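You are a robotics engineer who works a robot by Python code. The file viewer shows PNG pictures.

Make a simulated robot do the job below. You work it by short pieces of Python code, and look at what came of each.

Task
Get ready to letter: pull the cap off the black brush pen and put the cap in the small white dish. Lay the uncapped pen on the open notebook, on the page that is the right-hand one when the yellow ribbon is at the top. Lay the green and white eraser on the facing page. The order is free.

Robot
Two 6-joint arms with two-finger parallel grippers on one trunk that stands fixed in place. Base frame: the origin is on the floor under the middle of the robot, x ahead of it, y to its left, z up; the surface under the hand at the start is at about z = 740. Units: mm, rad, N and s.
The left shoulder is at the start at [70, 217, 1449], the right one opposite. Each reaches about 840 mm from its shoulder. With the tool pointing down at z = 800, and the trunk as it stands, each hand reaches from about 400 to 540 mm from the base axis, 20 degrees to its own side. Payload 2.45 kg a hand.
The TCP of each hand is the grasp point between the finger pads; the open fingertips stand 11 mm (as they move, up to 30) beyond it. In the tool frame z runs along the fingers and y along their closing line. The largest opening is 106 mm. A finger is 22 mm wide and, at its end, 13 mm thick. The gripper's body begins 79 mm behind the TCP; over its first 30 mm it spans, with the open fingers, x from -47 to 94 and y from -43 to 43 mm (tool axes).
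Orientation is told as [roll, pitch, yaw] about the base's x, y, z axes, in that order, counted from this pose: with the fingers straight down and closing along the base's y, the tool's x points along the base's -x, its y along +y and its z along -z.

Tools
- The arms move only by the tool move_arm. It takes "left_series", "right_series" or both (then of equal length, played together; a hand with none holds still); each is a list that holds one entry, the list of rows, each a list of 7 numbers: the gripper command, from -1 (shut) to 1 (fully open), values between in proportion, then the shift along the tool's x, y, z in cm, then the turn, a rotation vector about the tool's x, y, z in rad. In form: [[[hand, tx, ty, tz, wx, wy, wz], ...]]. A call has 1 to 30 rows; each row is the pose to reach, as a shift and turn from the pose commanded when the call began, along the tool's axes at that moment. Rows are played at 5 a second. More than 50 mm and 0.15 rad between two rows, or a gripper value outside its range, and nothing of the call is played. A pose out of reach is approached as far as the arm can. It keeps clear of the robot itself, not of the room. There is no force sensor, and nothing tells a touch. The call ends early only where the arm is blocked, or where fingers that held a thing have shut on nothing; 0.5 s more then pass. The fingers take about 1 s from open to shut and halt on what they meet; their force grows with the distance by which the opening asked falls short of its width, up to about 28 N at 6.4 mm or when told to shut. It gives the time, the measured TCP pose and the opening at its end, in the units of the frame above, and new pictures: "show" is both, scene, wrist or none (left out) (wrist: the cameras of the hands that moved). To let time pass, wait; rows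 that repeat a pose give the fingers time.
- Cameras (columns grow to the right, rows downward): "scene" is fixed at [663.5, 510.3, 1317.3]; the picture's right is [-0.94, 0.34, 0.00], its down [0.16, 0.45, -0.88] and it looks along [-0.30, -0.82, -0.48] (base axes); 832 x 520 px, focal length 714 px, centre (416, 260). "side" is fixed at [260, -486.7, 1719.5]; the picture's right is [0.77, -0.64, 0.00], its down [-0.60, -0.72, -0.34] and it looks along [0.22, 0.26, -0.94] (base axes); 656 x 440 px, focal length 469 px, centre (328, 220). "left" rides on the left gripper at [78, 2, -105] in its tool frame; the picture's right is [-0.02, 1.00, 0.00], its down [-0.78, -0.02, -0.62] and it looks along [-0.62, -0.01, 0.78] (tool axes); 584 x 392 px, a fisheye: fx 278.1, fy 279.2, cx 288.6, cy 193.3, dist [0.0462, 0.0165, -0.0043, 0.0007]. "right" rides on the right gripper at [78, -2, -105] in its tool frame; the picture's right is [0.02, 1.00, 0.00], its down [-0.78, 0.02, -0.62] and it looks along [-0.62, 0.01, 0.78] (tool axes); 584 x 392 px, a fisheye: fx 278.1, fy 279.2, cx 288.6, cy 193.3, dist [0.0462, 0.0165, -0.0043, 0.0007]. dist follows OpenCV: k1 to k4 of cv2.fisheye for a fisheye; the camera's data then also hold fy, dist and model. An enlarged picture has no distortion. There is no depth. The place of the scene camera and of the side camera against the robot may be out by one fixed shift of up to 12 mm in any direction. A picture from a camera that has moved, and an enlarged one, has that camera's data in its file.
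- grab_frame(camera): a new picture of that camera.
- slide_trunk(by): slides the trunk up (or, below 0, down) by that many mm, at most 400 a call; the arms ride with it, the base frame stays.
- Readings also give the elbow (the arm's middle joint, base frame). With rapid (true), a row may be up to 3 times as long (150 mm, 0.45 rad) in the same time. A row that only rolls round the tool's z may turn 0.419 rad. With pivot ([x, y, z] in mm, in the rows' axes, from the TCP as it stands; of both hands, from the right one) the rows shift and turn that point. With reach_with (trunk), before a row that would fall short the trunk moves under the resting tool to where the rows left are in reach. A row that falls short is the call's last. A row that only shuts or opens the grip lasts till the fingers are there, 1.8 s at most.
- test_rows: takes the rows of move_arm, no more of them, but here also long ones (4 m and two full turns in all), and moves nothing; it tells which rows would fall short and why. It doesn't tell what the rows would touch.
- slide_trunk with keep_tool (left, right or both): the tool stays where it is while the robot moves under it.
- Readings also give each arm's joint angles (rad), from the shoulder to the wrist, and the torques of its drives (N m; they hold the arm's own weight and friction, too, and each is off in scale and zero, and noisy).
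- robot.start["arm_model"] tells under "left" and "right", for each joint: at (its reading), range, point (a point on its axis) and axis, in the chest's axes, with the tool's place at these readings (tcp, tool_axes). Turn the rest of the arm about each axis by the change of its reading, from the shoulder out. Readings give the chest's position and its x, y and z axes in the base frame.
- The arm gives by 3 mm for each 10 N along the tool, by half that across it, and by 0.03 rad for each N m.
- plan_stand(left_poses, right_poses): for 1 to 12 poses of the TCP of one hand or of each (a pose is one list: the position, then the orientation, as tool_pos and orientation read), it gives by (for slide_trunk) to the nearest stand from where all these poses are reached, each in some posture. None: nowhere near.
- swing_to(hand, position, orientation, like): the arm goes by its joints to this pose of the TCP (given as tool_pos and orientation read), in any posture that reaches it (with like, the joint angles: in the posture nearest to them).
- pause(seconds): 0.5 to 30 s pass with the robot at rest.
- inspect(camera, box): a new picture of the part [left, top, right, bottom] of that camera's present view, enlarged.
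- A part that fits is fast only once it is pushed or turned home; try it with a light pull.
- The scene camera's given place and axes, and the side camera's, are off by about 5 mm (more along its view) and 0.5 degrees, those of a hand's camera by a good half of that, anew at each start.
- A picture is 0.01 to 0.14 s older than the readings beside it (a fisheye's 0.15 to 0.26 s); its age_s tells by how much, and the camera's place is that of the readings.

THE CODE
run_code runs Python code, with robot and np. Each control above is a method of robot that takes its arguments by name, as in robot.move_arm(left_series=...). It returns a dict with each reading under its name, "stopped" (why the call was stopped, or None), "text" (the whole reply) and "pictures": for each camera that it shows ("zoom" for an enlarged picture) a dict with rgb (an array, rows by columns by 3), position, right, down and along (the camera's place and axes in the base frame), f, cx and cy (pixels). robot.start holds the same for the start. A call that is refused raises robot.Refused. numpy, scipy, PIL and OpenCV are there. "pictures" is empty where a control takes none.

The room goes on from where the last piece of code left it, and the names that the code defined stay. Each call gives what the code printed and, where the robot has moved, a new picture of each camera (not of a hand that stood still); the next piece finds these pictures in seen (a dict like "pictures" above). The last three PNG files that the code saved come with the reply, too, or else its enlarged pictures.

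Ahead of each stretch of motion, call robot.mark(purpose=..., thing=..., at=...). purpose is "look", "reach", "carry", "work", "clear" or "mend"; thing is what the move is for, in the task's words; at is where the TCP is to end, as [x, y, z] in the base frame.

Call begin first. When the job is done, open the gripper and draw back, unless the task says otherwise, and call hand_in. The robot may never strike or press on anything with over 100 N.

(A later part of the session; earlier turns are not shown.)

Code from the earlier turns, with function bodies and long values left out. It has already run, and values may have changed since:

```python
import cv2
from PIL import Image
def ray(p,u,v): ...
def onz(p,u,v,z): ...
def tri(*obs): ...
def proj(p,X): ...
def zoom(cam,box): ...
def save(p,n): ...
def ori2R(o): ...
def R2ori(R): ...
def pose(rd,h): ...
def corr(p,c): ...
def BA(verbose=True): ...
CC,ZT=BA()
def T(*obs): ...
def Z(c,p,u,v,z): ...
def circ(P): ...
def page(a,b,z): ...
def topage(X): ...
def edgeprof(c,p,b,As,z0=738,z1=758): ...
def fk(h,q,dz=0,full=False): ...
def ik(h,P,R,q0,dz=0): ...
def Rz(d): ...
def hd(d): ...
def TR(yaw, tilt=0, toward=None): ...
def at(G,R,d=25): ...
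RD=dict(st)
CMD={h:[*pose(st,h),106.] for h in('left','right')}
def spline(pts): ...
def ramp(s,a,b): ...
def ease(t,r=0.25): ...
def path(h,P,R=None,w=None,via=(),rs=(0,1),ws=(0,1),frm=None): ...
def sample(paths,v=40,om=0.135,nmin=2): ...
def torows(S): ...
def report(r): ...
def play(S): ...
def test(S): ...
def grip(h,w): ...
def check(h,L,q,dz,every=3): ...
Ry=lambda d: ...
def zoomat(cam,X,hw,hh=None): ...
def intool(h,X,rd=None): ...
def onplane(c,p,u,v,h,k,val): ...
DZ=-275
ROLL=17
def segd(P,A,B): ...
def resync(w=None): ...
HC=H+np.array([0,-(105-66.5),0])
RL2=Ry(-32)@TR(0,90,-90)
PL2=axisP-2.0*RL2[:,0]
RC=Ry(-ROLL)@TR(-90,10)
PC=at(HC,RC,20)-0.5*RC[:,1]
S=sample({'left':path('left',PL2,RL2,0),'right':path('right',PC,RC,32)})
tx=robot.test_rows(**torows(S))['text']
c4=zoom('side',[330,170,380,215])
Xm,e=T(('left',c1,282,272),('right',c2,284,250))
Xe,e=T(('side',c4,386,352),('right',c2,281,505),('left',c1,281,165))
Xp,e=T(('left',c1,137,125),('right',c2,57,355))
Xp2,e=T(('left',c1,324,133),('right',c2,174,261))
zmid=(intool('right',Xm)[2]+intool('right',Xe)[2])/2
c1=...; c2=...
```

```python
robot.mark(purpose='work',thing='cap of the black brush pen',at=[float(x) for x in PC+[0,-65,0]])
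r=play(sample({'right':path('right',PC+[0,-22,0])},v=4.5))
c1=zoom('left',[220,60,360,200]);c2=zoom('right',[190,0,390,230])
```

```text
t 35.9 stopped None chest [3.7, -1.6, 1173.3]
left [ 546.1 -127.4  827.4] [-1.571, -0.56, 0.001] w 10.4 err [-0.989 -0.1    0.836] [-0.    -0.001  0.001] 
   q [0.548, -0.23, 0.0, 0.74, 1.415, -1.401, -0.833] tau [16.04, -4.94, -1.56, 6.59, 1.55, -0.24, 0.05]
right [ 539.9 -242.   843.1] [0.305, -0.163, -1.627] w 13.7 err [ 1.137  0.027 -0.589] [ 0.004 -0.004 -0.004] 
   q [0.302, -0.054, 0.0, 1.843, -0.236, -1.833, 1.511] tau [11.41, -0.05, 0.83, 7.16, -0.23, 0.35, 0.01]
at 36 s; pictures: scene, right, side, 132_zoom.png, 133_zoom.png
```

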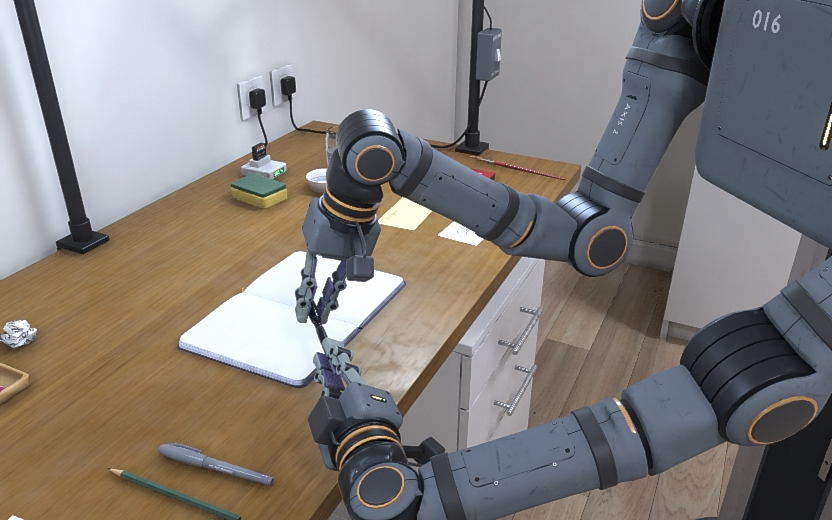

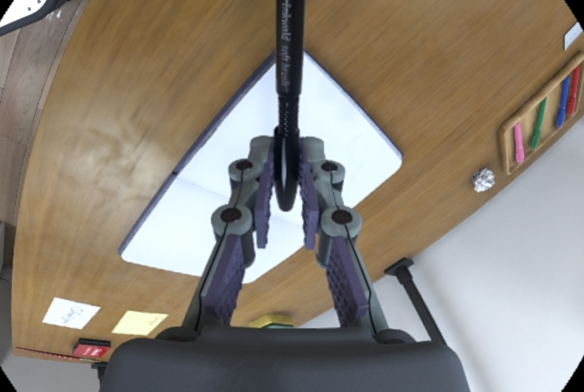

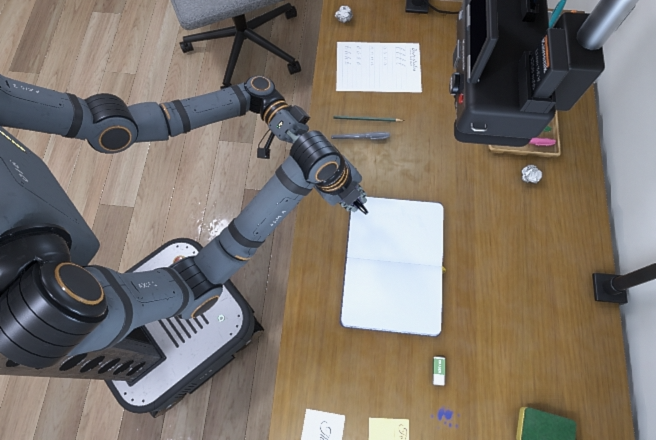

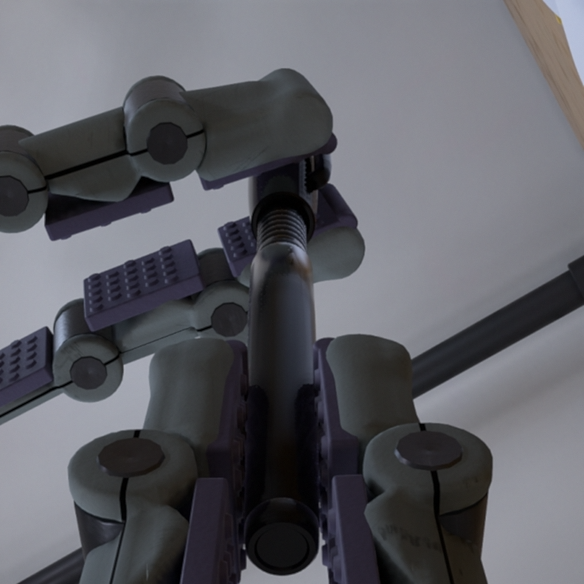

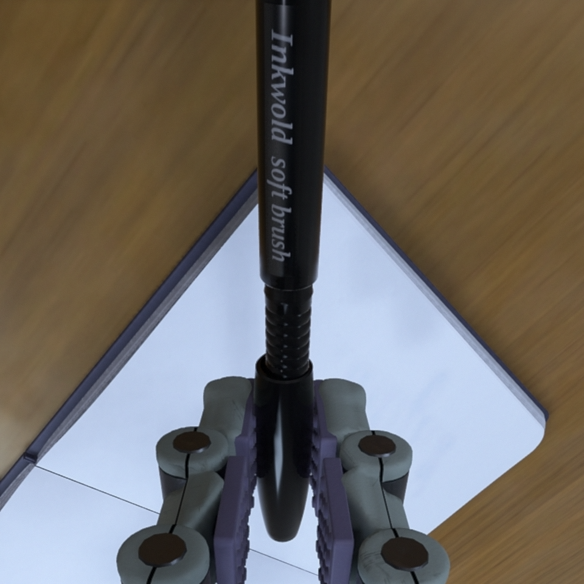

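```python
capC=np.array([-5,0,20.])
Rd=TR(-88,23.5,-60);DC=np.array([406,-810,0.])
Pd=DC+[0,0,761]-Rd@capC
Pdh=Pd+[0,0,32]
p0=CMD['right'][0]
S3=sample({'right':path('right',Pdh,Rd,0,via=[p0+[0,-60,0],p0+[0,-340,-6],Pdh+[4,22,30]],rs=(.14,.97))})
check('right',S3['right']+[(Pd,Rd,0)],RD['right_joint angles'],DZ,2)
tx=robot.test_rows(**torows({'right':S3['right']+[(Pd,Rd,0)]}))['text'];print(tx)
if 'every row' in tx:
    robot.mark(purpose='carry',thing='cap, to the small white dish',at=[float(x) for x in Pd])
    r=play(S3)
    d1=zoomat('scene',DC+[0,0,778],48);d2=zoom('right',[190,70,390,260]);d3=zoom('side',[310,150,380,215])
```

```text
right 0 [ 539. -246.  844.] [ 0.31 -0.03  0.    1.83 -0.21 -1.84  1.51] 0.0 elbow [ 189. -207.  900.]
  right 2 [ 539. -278.  843.] [ 0.3   0.1   0.    1.83 -0.08 -1.84  1.55] 0.0 elbow [ 188. -245.  901.]
  right 4 [ 539. -341.  843.] [ 0.3   0.35  0.    1.79  0.18 -1.79  1.61] 0.0 elbow [ 181. -318.  916.]
  right 6 [ 539. -421.  841.] [ 0.29  0.59  0.    1.68  0.39 -1.68  1.6 ] 0.0 elbow [ 171. -382.  946.]
  right 8 [ 536. -500.  840.] [ 0.3   0.76  0.    1.53  0.52 -1.57  1.52] 0.0 elbow [ 164. -420.  977.]
  right 10 [ 520. -578.  839.] [ 0.3   0.89  0.    1.37  0.63 -1.45  1.4 ] 0.0 elbow [ 155. -448. 1005.]
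  right 12 [ 490. -651.  838.] [ 0.26  1.03  0.    1.23  0.75 -1.34  1.28] 0.0 elbow [ 139. -471. 1033.]
  right 14 [ 447. -718.  838.] [ 0.17  1.16  0.    1.1   0.9  -1.21  1.16] 0.0 elbow [ 120. -488. 1061.]
  right 16 [ 414. -771.  828.] [ 0.21  1.16  0.    0.89  0.94 -1.12  0.97] 0.0 elbow [ 125. -489. 1065.]
  right 18 [ 403. -796.  813.] [ 0.37  1.1   0.    0.69  0.87 -1.08  0.81] 0.0 elbow [ 147. -482. 1060.]
  right 20 [ 402. -798.  778.] [ 0.51  1.02  0.    0.49  0.77 -0.99  0.7 ] 0.0 elbow [ 173. -469. 1053.]
every row is in reach
t 40.5 stopped None chest [3.7, -3.0, 1173.4]
left [ 546.  -127.6  827.4] [-1.576, -0.561, 0.003] w 10.4 err [-1.089 -0.3    0.836] [-0.004 -0.003  0.   ] 
   q [0.546, -0.229, 0.0, 0.74, 1.421, -1.403, -0.834] tau [15.86, -4.57, -1.55, 6.51, 1.33, -0.24, 0.09]
right [ 403.4 -800.3  805.4] [0.199, -0.359, -1.573] w 13.7 err [ 1.379 -1.886 -4.181] [ 0.001  0.002 -0.001] 
   q [0.396, 1.091, 0.0, 0.654, 0.848, -1.072, 0.787] tau [8.75, 17.47, 0.83, 4.04, -0.25, 0.73, -0.05]
at 40 s; pictures: scene, right, side, 138_zoom.png, 139_zoom.png, 140_zoom.png
```

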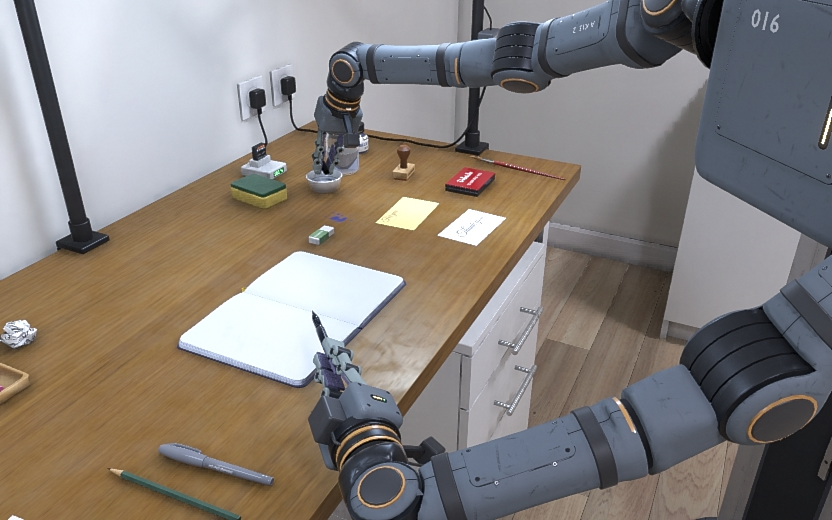

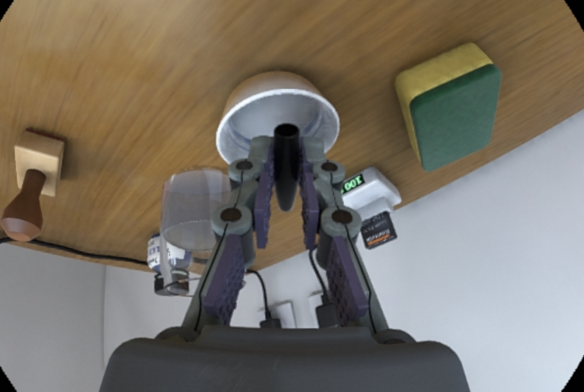

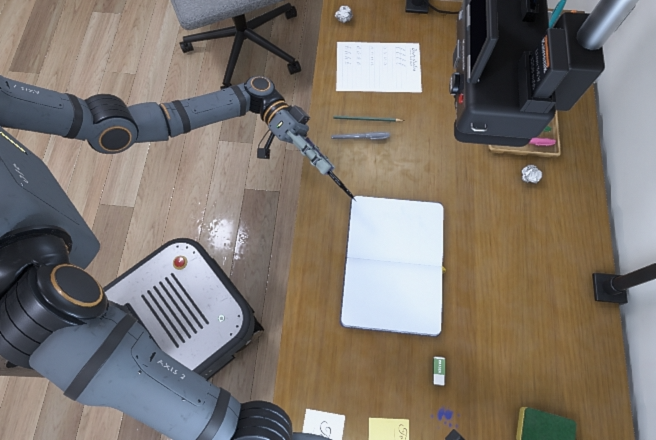

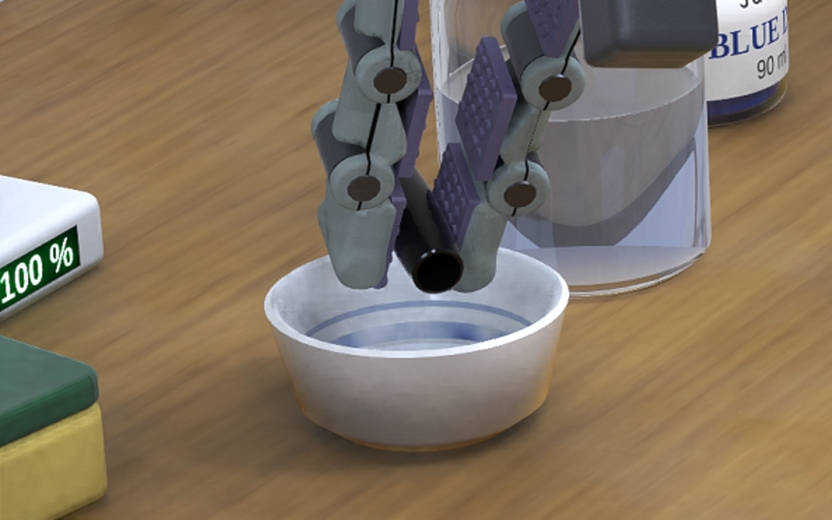

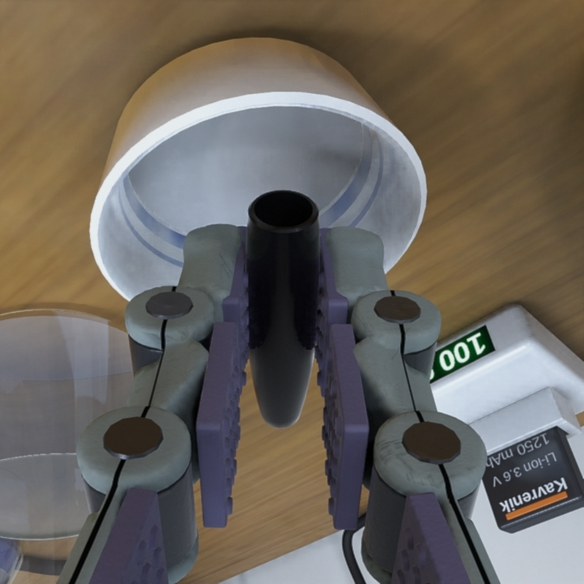

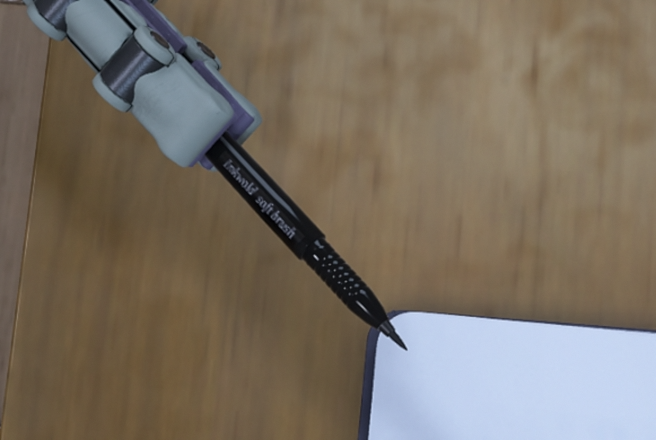

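```python
rimR=[(90,232),(106,178),(160,124),(220,99),(280,91),(340,98),(398,133),(427,198),(415,240),(103,275)]
rimS=[(264,303),(290,273),(569,293),(545,265),(416,358),(330,349),(500,343),(285,331),(555,318)]
for z in (764,766,768,770):
    print(z,circ([Z('right',d2,u,v,z) for u,v in rimR]),circ([Z('scene',d1,u,v,z) for u,v in rimS]))
for n,a,b in [('mouth',(437,272),(283,210)),('pin+y',(363,188),(396,310)),('pin-y',(520,194),(169,304))]:
    X,e=T(('scene',d1,*a),('right',d2,*b));print(n,X,e,intool('right',X))
print(onplane('right',d2,396,310,'right',0,12.1),onplane('right',d2,169,304,'right',0,12.1))
print(onplane('scene',d1,363,188,'right',0,12.1),onplane('scene',d1,520,194,'right',0,12.1))
p,R=pose(RD,'right');print('cap centre',p+R@capC,'mouth',p+R@[23,0,15],'end',p+R@[-33.5,0,25])
for z in (742,744,746,748,752):
    print(z,'blue ring',circ([Z('scene',d1,u,v,z) for u,v in [(335,344),(370,328),(420,322),(470,325),(505,334)]]),'thin',circ([Z('scene',d1,u,v,z) for u,v in [(308,335),(350,313),(420,303),(480,307),(530,323)]]))
```

```text
764 (array([ 409.613, -811.392]), np.float64(36.88531815802851), np.float64(0.28452441831237263)) (array([ 403.522, -818.997]), np.float64(35.99384511737236), np.float64(0.4067625742544076))
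766 (array([ 409.148, -809.138]), np.float64(36.204143228918625), np.float64(0.27926999974829037)) (array([ 404.494, -814.187]), np.float64(35.862961970738496), np.float64(0.40528347788452485))
768 (array([ 408.683, -806.884]), np.float64(35.52296829984247), np.float64(0.2740155811841957)) (array([ 405.466, -809.377]), np.float64(35.732078824111206), np.float64(0.40380438151469183))
770 (array([ 408.217, -804.629]), np.float64(34.84179337072852), np.float64(0.26876116262013294)) (array([ 406.438, -804.567]), np.float64(35.601195677484036), np.float64(0.402325285144812))
mouth [ 406.911 -779.679  786.714] [0.625 0.625] [25.879  1.372 10.73 ]
pin+y [ 422.036 -781.948  808.089] [0.028 0.028] [16.275 20.004 -5.127]
pin-y [ 386.169 -781.055  802.928] [0.739 0.739] [ 18.851 -16.056  -7.761]
[12.1   21.236  1.23 ] [ 12.1   -17.166   1.881]
[12.1   18.257 -1.603] [ 12.1   -19.877  -1.625]
cap centre [ 407.328 -811.878  788.801] mouth [ 406.401 -783.939  783.553] end [ 408.254 -840.285  794.226]
742 blue ring (array([ 400.582, -832.427]), np.float64(24.953635427956215), np.float64(0.3483204805576432)) thin (array([ 399.419, -839.123]), np.float64(30.355422977646217), np.float64(0.30081735194549614))
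744 blue ring (array([ 401.527, -827.755]), np.float64(24.86638723814456), np.float64(0.3471026086570942)) thin (array([ 400.368, -834.428]), np.float64(30.24928791313263), np.float64(0.29976557055292935))
746 blue ring (array([ 402.471, -823.083]), np.float64(24.779139048327693), np.float64(0.34588473675680387)) thin (array([ 401.317, -829.732]), np.float64(30.14315284866273), np.float64(0.29871378916023206))
748 blue ring (array([ 403.416, -818.411]), np.float64(24.691890858552696), np.float64(0.34466686485607567)) thin (array([ 402.266, -825.037]), np.float64(30.037017784149775), np.float64(0.2976620077676237))
752 blue ring (array([ 405.306, -809.067]), np.float64(24.517394478854722), np.float64(0.3422311210555132)) thin (array([ 404.163, -815.646]), np.float64(29.82474765513533), np.float64(0.29555844498236783))
at 40 s; pictures: none, as the robot has not moved
```

```python
def fingercloud(w):
    P=[]
    for s in(-1,1):
        for x in np.linspace(-12,12,7):
            for a in np.linspace(0,2*np.pi,20): P.append([x,s*(w/2+12.4)+7.8*np.cos(a),-0.5+7.8*np.sin(a)])
        for z in np.linspace(4,30,10):
            th=13 if z<28 else 9
            for x,y in [(-11,0),(11,0),(-11,th-3),(11,th-3),(-8,th),(8,th),(0,th)]: P.append([x,s*(w/2+y),z])
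    return np.array(P)
cm=np.array([24,0,14.]);cu=np.array([-0.985,0,0.174]);cn=np.array([0.174,0,0.985]);capC=cm+28.9*cu
capcloud=np.array([cm+u*cu+r*(np.cos(a)*cn+np.sin(a)*np.array([0,1,0])) for u,r in[(0,6.4),(22,7),(45,6),(57.8,4)] for a in np.linspace(0,6.28,16)]+[cm+u*cu+12*cn for u in(11,42)])
def dishgap(X):
    r=np.hypot(X[:,0],X[:,1]);Q=np.c_[r,X[:,2]];segs=[((0,744),(28.7,744)),((28.7,744),(34.8,767.2))]
    d=np.min([[segd(q,np.array(a),np.array(b)) for q in Q] for a,b in segs],axis=0)-1
    out=(X[:,2]<767.2)&((r>28.7+(X[:,2]-744)*6.1/23.2)|(X[:,2]<744));d[out]=-d[out]-2;return round(d.min(),1)
for yaw,tilt in[(-88,23.5),(-75,22.5),(-62,22.5)]:
    R=TR(yaw,tilt,-60)
    for z in(763,765,767,769):
        c=1.2*hd(yaw)+[0,0,z]
        print(yaw,z,dishgap(c+(fingercloud(22)-capC)@R.T),dishgap(c+(capcloud-capC)@R.T),ik('right',DC+c-R@capC+[0,0,3],R,RD['right_joint angles'],DZ))
```

```text
-88 763 -3.6 2.6 (array([ 0.526,  1.021,  0.   ,  0.478,  0.764, -0.997,  0.69 ]), np.float64(4.713541751889864e-13))
-88 765 -1.5 3.1 (array([ 0.516,  1.026,  0.   ,  0.492,  0.77 , -1.003,  0.697]), np.float64(1.3028206929913681e-13))
-88 767 0.3 3.7 (array([ 0.507,  1.03 ,  0.   ,  0.505,  0.776, -1.009,  0.703]), np.float64(2.545523509847322e-13))
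-88 769 2.0 4.6 (array([ 0.498,  1.035,  0.   ,  0.517,  0.782, -1.015,  0.71 ]), np.float64(6.19779992123736e-12))
-75 763 -1.3 2.7 (array([ 0.603,  1.01 ,  0.   ,  0.404,  0.727, -1.001,  0.419]), np.float64(2.0763863764898963e-13))
-75 765 0.6 3.3 (array([ 0.589,  1.015,  0.   ,  0.422,  0.735, -1.009,  0.427]), np.float64(2.8354150607333563e-12))
-75 767 2.2 3.8 (array([ 0.577,  1.019,  0.   ,  0.438,  0.742, -1.016,  0.435]), np.float64(4.623167494359371e-13))
-75 769 3.9 4.6 (array([ 0.566,  1.024,  0.   ,  0.454,  0.749, -1.023,  0.443]), np.float64(4.848521826327185e-13))
-62 763 0.9 2.4 (array([ 0.599,  1.011,  0.   ,  0.406,  0.731, -1.001,  0.192]), np.float64(4.176457423642878e-13))
-62 765 2.4 3.4 (array([ 0.585,  1.016,  0.   ,  0.424,  0.739, -1.009,  0.2  ]), np.float64(2.6247706756661366e-13))
-62 767 4.1 4.0 (array([ 0.573,  1.021,  0.   ,  0.44 ,  0.746, -1.016,  0.208]), np.float64(3.2814430787309867e-13))
-62 769 5.7 4.6 (array([ 0.562,  1.026,  0.   ,  0.456,  0.753, -1.023,  0.216]), np.float64(2.5684506703394777e-13))
at 40 s; pictures: none, as the robot has not moved
```

```python
p,R=pose(RD,'right');now=p+R@(capC+[0,1.5,0.5]);tgt=np.array([408.85+1.0,-807.7-1.2,767.6]);dl=tgt-now;print(now,dl)
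Pd=CMD['right'][0]+dl
r=play(sample({'right':path('right',Pd)},v=8))
d1=zoomat('scene',DC+[0,0,772],44);d2=zoom('right',[190,70,390,260])
```

```text
[ 408.707 -811.115  789.324] [  1.143   2.215 -21.724]
t 41.8 stopped None chest [3.8, -3.0, 1173.4]
left [ 546.1 -127.7  827.4] [-1.576, -0.561, 0.003] w 10.4 err [-0.989 -0.4    0.836] [-0.004 -0.003  0.   ] 
   q [0.548, -0.229, 0.0, 0.74, 1.421, -1.403, -0.834] tau [15.79, -4.8, -1.56, 6.58, 1.35, -0.27, 0.1]
right [ 404.9 -797.9  786. ] [0.2, -0.359, -1.573] w 13.7 err [ 1.736 -1.701 -1.857] [ 0.001  0.001 -0.001] 
   q [0.417, 1.054, 0.0, 0.609, 0.82, -1.033, 0.771] tau [8.3, 17.04, 0.8, 4.4, -0.16, 0.61, -0.02]
at 42 s; pictures: scene, right, side, 144_zoom.png, 145_zoom.png
```

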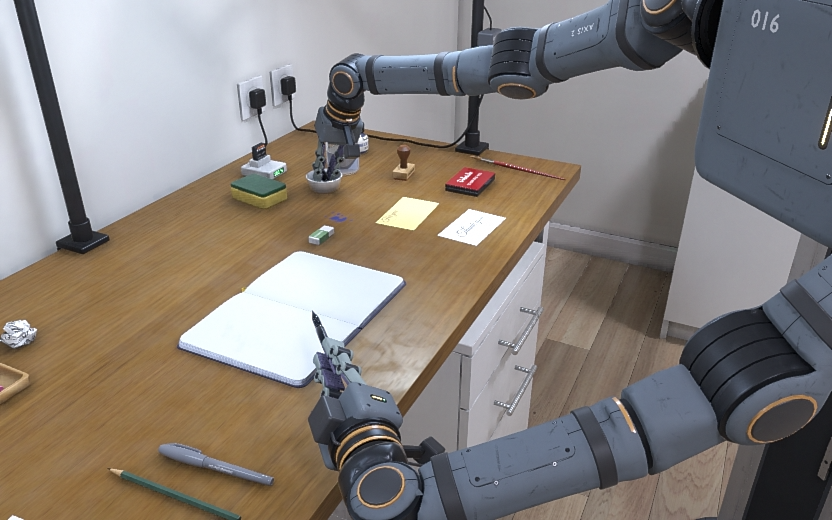

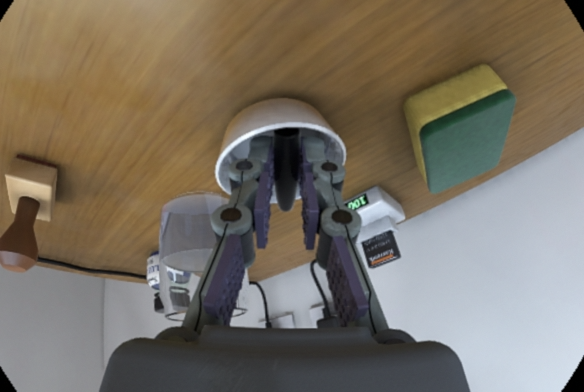

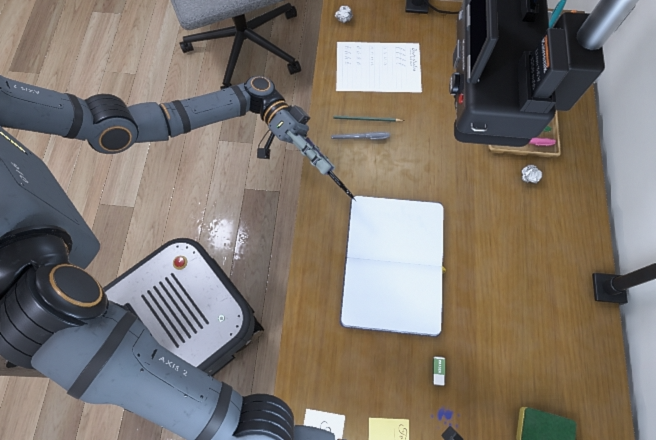

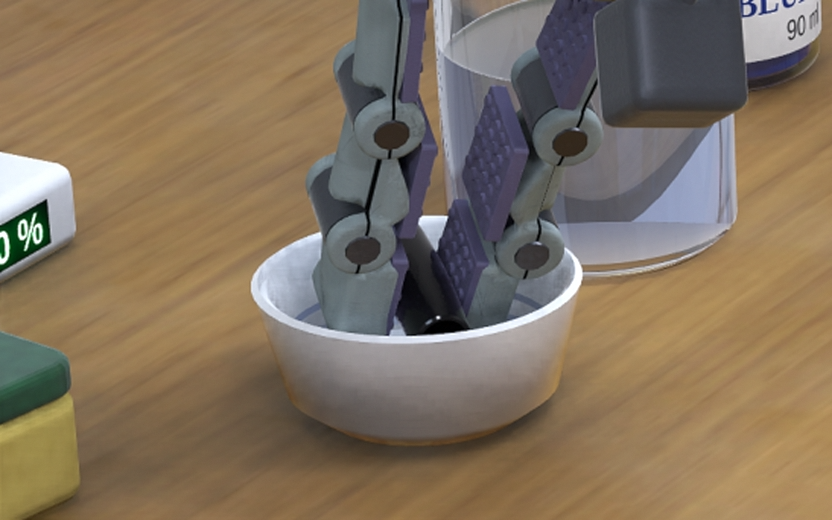

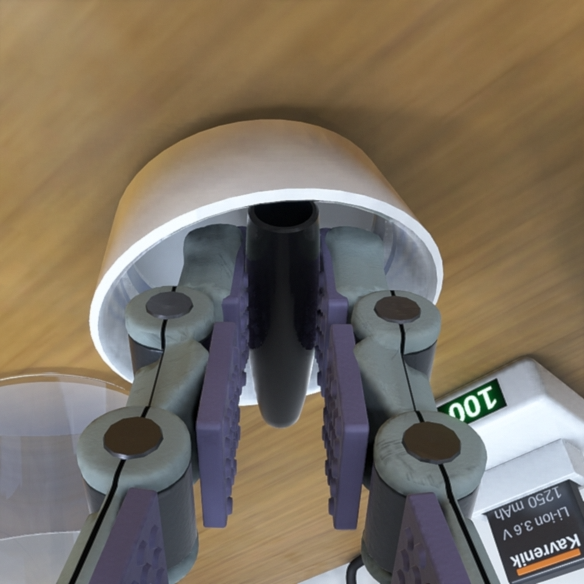

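```python
rimR=[(89,322),(104,274),(160,219),(220,196),(290,188),(350,193),(405,214),(443,272),(436,305),(108,368),(310,405)]
for z in (764,766,768,770): print(z,circ([Z('right',d2,u,v,z) for u,v in rimR]))
p,R=pose(RD,'right');print('centre',p+R@(capC+[0,1.5,.5]),'mouth',p+R@(cm+[0,1.5,.5]),'end',p+R@(cm+57.8*cu+[0,1.5,.5]))
print(proj(corr(d2,CC['right']),p+R@(cm+[0,1.5,.5])),proj(corr(d2,CC['right']),p+R@(cm+57.8*cu+[0,1.5,.5])),proj(corr(d2,CC['right']),p+R@(cm+57.8*cu-4*cn+[0,1.5,.5])))
```

```text
764 (array([ 409.278, -816.963]), np.float64(39.1113585112843), np.float64(1.326515945589778))
766 (array([ 408.733, -814.076]), np.float64(38.240352224375286), np.float64(1.296974559857818))
768 (array([ 408.188, -811.189]), np.float64(37.369345937482294), np.float64(1.267433174125908))
770 (array([ 407.644, -808.301]), np.float64(36.498339650596904), np.float64(1.2378917883939933))
centre [ 410.226 -808.713  769.929] mouth [ 409.29  -780.328  764.542] end [ 411.162 -837.099  775.316]
[285.446 203.003] [280.825 412.453] [280.702 426.111]
at 42 s; pictures: none, as the robot has not moved
```

```python
for z in (766,768,770,772): print(z,circ([Z('right',d2,u,v,z) for u,v in rimR[:-1]]),Z('right',d2,310,405,z))
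im=cv2.resize(d2['rgb'].astype(np.uint8),None,fx=1.6,fy=1.6)
for a in np.linspace(0,6.283,90):
    u,v=proj(corr(d2,CC['right']),[408.85+35.75*np.cos(a),-807.7+35.75*np.sin(a),767.3])*1.6;cv2.circle(im,(int(u),int(v)),1,(255,0,0),-1)
Image.fromarray(im).save('ov.png')
```

```text
766 (array([ 408.357, -811.877]), np.float64(36.799945783612564), np.float64(0.4480278960526486)) [ 421.807 -852.703  766.   ]
768 (array([ 407.821, -809.039]), np.float64(35.961747852081835), np.float64(0.43782309689499693)) [ 420.964 -848.936  768.   ]
770 (array([ 407.285, -806.202]), np.float64(35.12354992055431), np.float64(0.4276182977372836)) [ 420.122 -845.169  770.   ]
772 (array([ 406.748, -803.365]), np.float64(34.285351989050596), np.float64(0.4174134985796604)) [ 419.28  -841.401  772.   ]
at 42 s; pictures: ov.png
```

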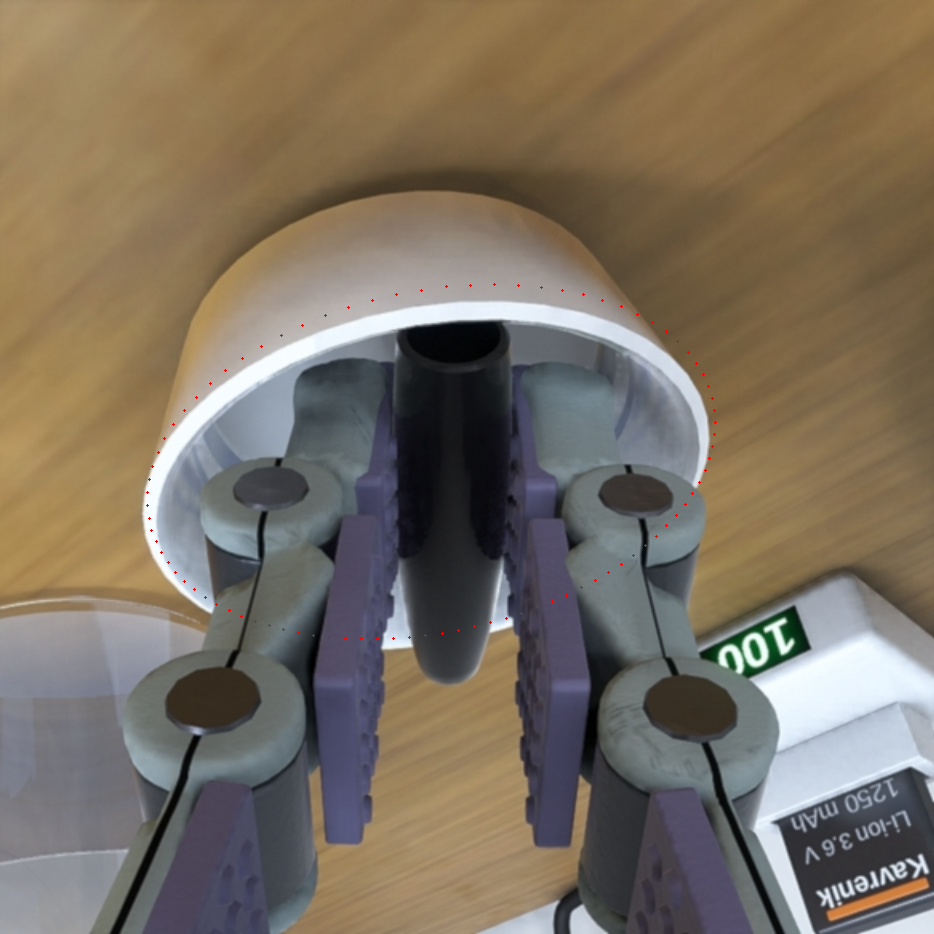

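```python
robot.mark(purpose='clear',thing='cap in the small white dish',at=[float(x) for x in Pd+[0,0,30]])
r=grip('right',22)
d1=zoomat('scene',DC+[0,0,772],44);d2=zoom('right',[190,70,390,260]);c1=zoom('left',[220,60,360,200])
```

```text
t 43.4 stopped None chest [3.7, -2.9, 1173.4]
left [ 546.  -127.6  827.5] [-1.576, -0.561, 0.003] w 10.4 err [-1.089 -0.3    0.936] [-0.004 -0.003  0.   ] 
   q [0.548, -0.229, 0.0, 0.74, 1.421, -1.403, -0.834] tau [15.56, -4.68, -1.57, 6.86, 1.3, -0.23, 0.11]
right [ 405.8 -796.6  788.2] [0.2, -0.357, -1.573] w 21.8 err [ 2.636 -0.401  0.343] [ 0.003  0.001 -0.001] 
   q [0.408, 1.058, 0.0, 0.618, 0.824, -1.037, 0.777] tau [8.28, 17.83, 0.84, 4.65, -0.11, 0.57, 0.03]
at 43 s; pictures: scene, right, side, 149_zoom.png, 150_zoom.png, 151_zoom.png
```

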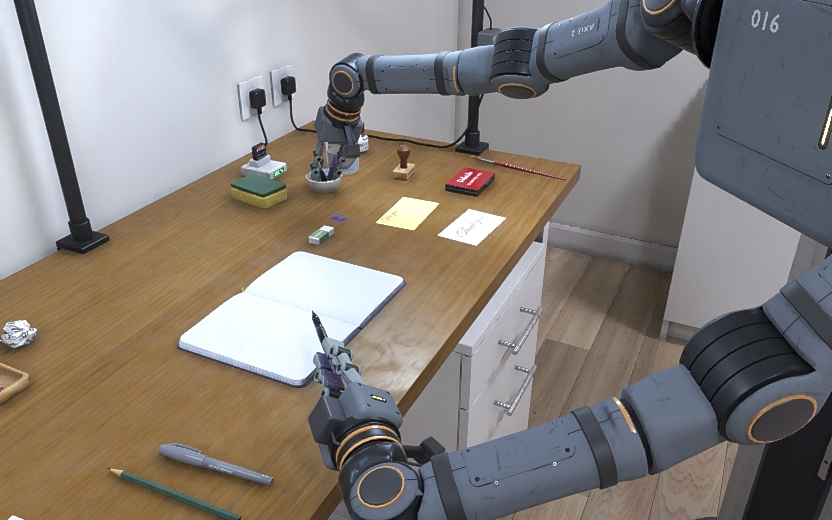

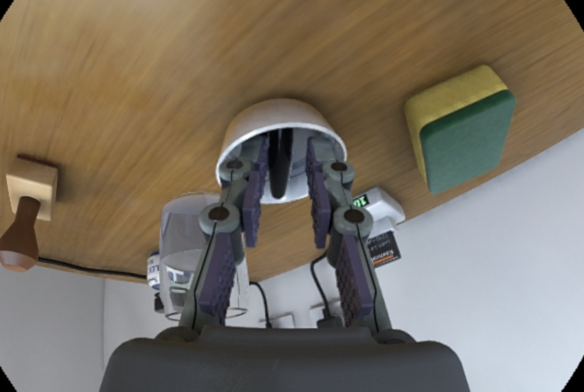

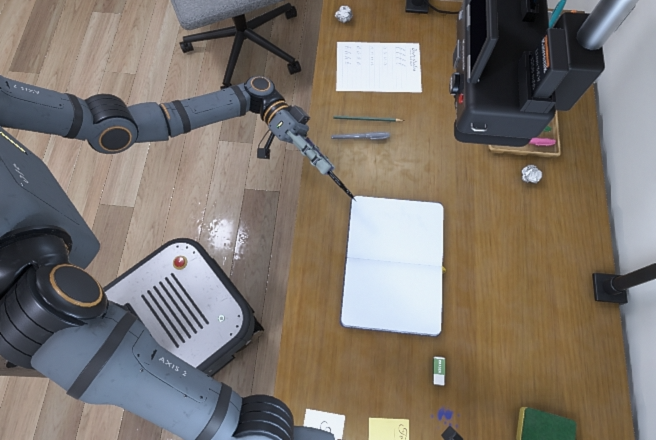

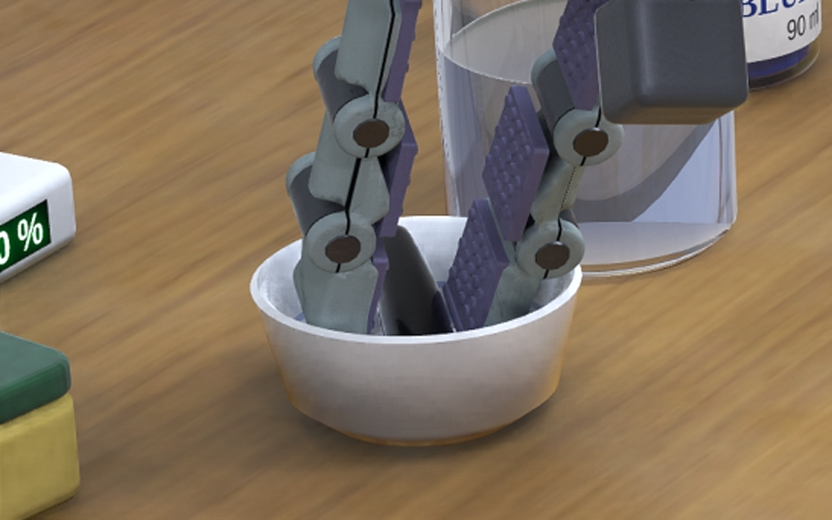

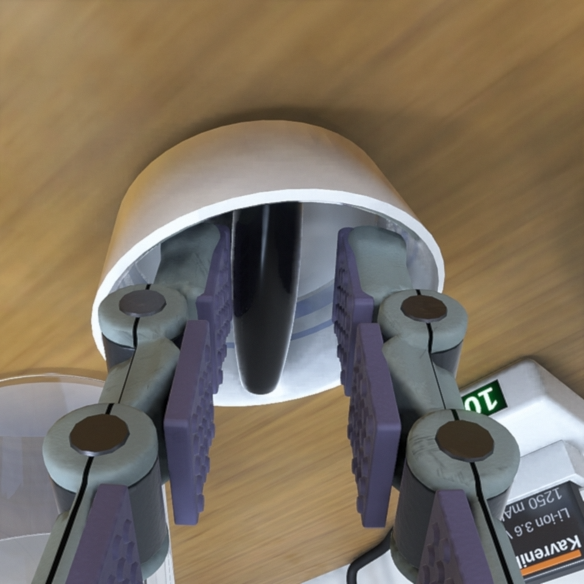

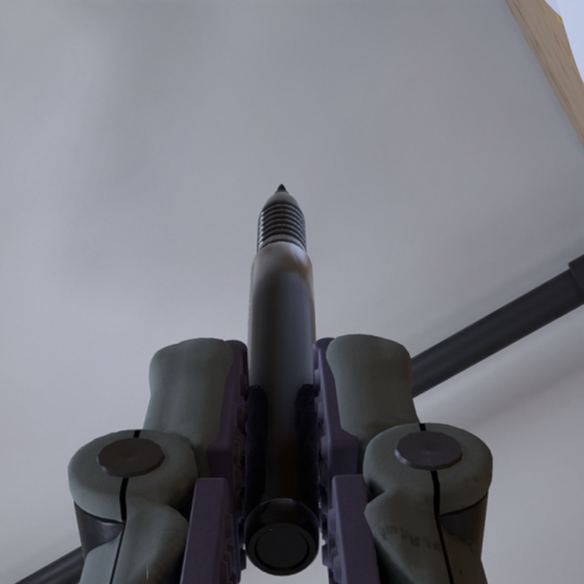

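```python
EC=np.array([458.6,-600.5,744.5]);Re=TR(-134.9);Pe=np.array([458.2,-599.8,773.3])
p0=CMD['right'][0]
S4=sample({'right':path('right',Pe,Re,44,via=[p0+[-5,2,50],Pe+[0,0,75],Pe+[0,0,25]],rs=(.12,.85),ws=(.2,.7))},v=27)
check('right',S4['right'],RD['right_joint angles'],DZ,2)
print([dishgap(p-np.array([406,-808.5,0])+fingercloud(w)@R.T) for p,R,w in S4['right'][:7]])
tx=robot.test_rows(**torows(S4))['text'];print(tx)
```

```text
right 0 [ 403. -796.  791.] [ 0.43  1.05  0.    0.6   0.82 -1.03  0.76] 0.0 elbow [ 159. -475. 1053.]
  right 2 [ 404. -785.  816.] [ 0.25  1.14  0.    0.8   0.93 -1.09  0.89] 0.0 elbow [ 131. -486. 1061.]
  right 4 [ 414. -743.  837.] [ 0.16  1.2   0.    1.01  0.97 -1.23  1.19] 0.0 elbow [ 117. -493. 1072.]
  right 6 [ 429. -694.  843.] [ 0.26  1.13  0.    1.07  0.9  -1.44  1.47] 0.0 elbow [ 133. -485. 1059.]
  right 8 [ 444. -645.  843.] [ 0.36  1.04  0.    1.1   0.86 -1.61  1.73] 0.0 elbow [ 152. -473. 1044.]
  right 10 [ 458. -601.  828.] [ 0.41  0.95  0.    1.1   0.85 -1.68  1.96] 0.0 elbow [ 167. -458. 1028.]
  right 12 [ 458. -600.  787.] [ 0.41  0.89  0.    1.01  0.79 -1.6   1.93] 0.0 elbow [ 173. -447. 1015.]
  right 14 [ 458. -600.  773.] [ 0.41  0.87  0.    0.98  0.77 -1.57  1.91] 0.0 elbow [ 176. -443. 1011.]
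[np.float64(5.2), np.float64(9.4), np.float64(15.4), np.float64(27.3), np.float64(42.4), np.float64(59.5), np.float64(81.7)]
every row is in reach
at 43 s; pictures: scene, side
```

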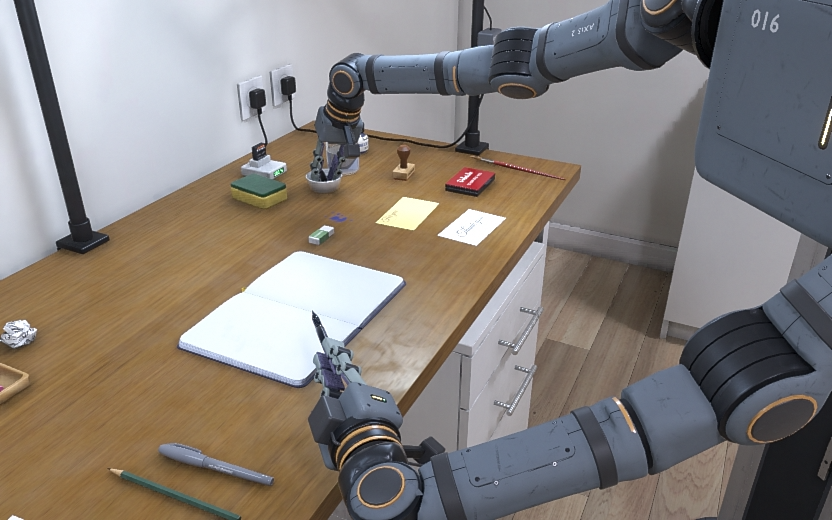

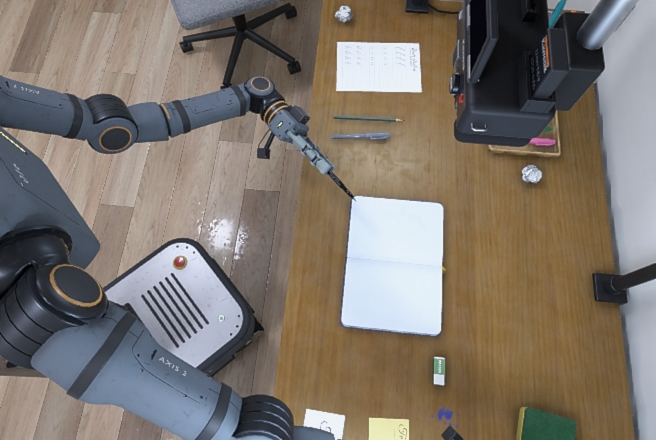

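```python
robot.mark(purpose='reach',thing='green and white eraser',at=[float(x) for x in Pe])
r=play(S4)
d1=zoomat('scene',DC+[0,0,765],36);e2=zoom('right',[200,70,380,240]);e1=zoomat('scene',EC+[0,0,12],45)
```

```text
t 47.5 stopped None chest [4.0, -2.5, 1173.4]
left [ 546.1 -127.7  827.4] [-1.576, -0.561, 0.003] w 10.4 err [-0.989 -0.4    0.836] [-0.004 -0.003  0.   ] 
   q [0.546, -0.229, 0.0, 0.742, 1.419, -1.401, -0.833] tau [15.47, -4.78, -1.57, 6.77, 1.34, -0.26, 0.09]
right [ 460.  -602.6  772.7] [-0.002, -0.001, -2.356] w 44.3 err [ 1.8 -2.8 -0.6] [ 0.001  0.002 -0.002] 
   q [0.403, 0.878, 0.0, 0.998, 0.785, -1.58, 1.925] tau [11.44, 13.15, 0.75, 5.02, -0.11, 0.18, -0.07]
at 47 s; pictures: scene, right, side, 157_zoom.png, 158_zoom.png, 160_zoom.png
```

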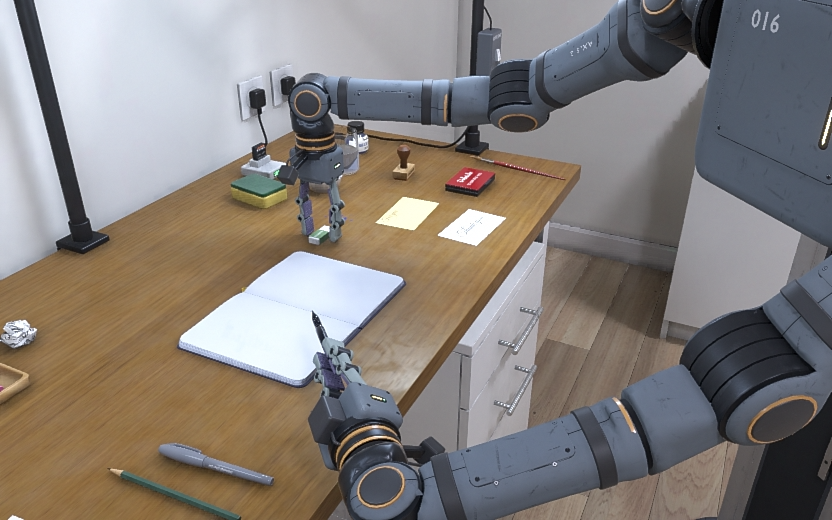

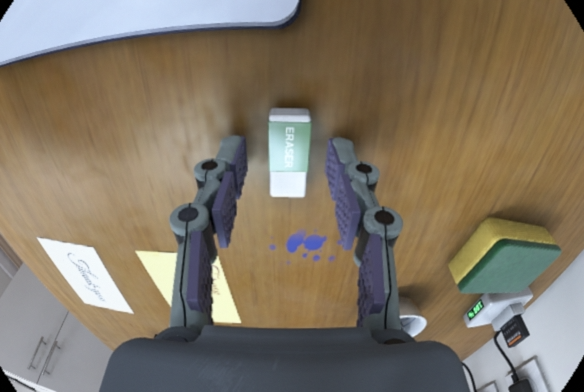

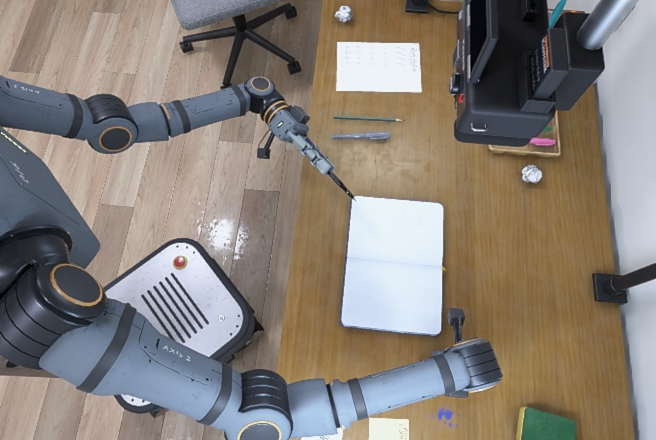

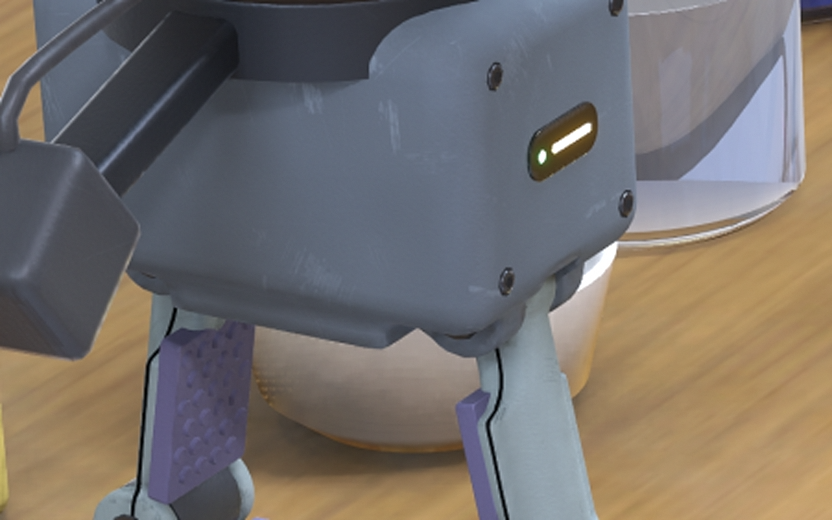

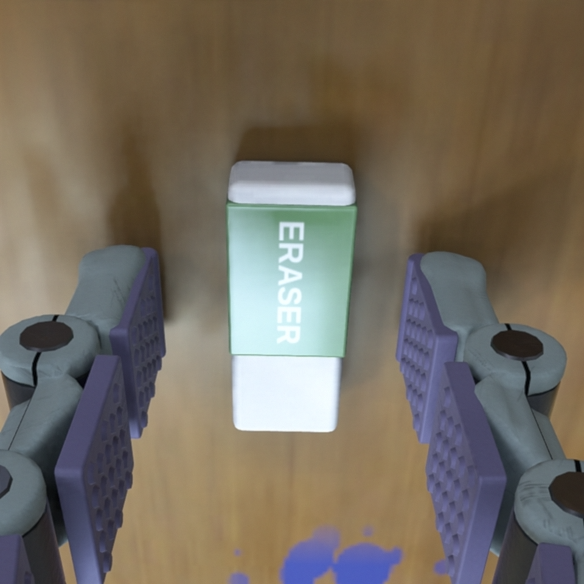

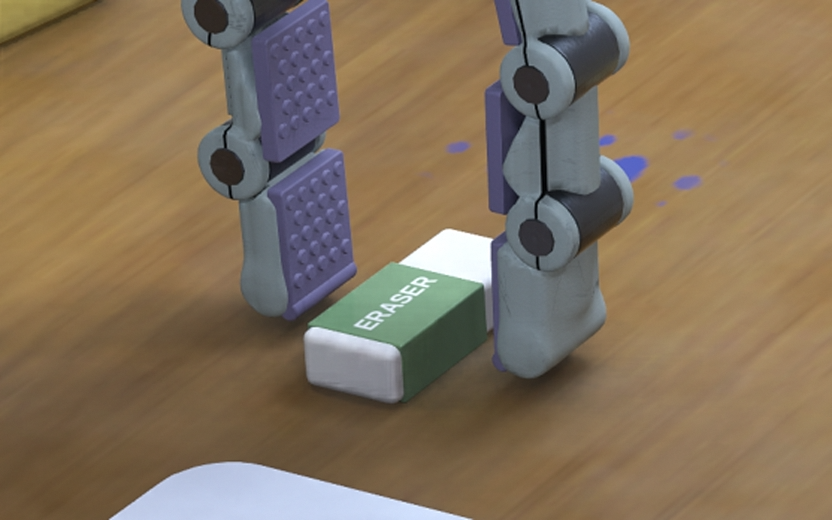

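```python
print(T(('scene',e1,291,320),('right',e2,409,257)))
Pe2=Pe+1.2*Re[:,1]+[0,0,-0.5]
r=play({'right':[(Pe2,Re,32),(Pe2,Re,0)]})
zpick=RD['right_tool_pos'][2]
e1=zoomat('scene',EC+[0,0,12],45);e2=zoom('right',[200,70,380,240])
if 18<RD['right_gripper_width']<23:
    Pl=page(-80,108,Pe2[2]+11.6)
    S5=sample({'right':path('right',Pl,Re,0,via=[Pe2+[0,0,62],Pl+[0,0,48],Pl+[0,0,14]])},v=32)
    tx=robot.test_rows(**torows(S5))['text'];print(tx)
    if 'every row' in tx:
        robot.mark(purpose='carry',thing='green and white eraser, to the left-hand page',at=[float(x) for x in Pl])
        r=play(S5)
        d1=zoomat('scene',DC+[0,0,765],36);e4=zoom('right',[200,70,380,240]);e3=zoomat('scene',page(-80,108,765),50)
```

```text
(array([ 484.24 , -610.446,  742.091]), array([1.81, 1.81]))
t 48.3 stopped None chest [4.0, -2.5, 1173.4]
left [ 546.  -127.7  827.4] [-1.576, -0.561, 0.003] w 10.4 err [-1.089 -0.4    0.836] [-0.004 -0.003  0.   ] 
   q [0.546, -0.229, 0.0, 0.742, 1.419, -1.401, -0.834] tau [15.9, -4.72, -1.54, 6.4, 1.34, -0.28, 0.08]
right [ 459.7 -602.   772.9] [-0.006, 0.002, -2.356] w 21.8 err [ 0.65  -1.353  0.1  ] [ 0.006  0.003 -0.002] 
   q [0.422, 0.867, 0.0, 0.977, 0.773, -1.581, 1.915] tau [10.93, 12.74, 0.86, 5.61, 0.03, 0.09, 0.02]
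every row is in reach
t 52.2 stopped None chest [4.9, -1.3, 1173.0]
left [ 546.2 -127.7  827.3] [-1.576, -0.561, 0.003] w 10.4 err [-0.889 -0.4    0.736] [-0.004 -0.003  0.   ] 
   q [0.545, -0.23, 0.0, 0.745, 1.417, -1.401, -0.833] tau [16.13, -4.76, -1.55, 6.4, 1.34, -0.26, 0.08]
right [ 607.  -330.   781.2] [0.003, 0.004, -2.354] w 21.8 err [ 4.277 -1.455 -3.2  ] [ 0.001 -0.005  0.   ] 
   q [0.712, 0.23, 0.0, 1.026, 0.178, -1.742, 2.236] tau [16.73, 3.7, 0.79, 7.17, 0.01, 0.17, -0.06]
at 52 s; pictures: scene, right, side, 169_zoom.png, 170_zoom.png, 172_zoom.png
```

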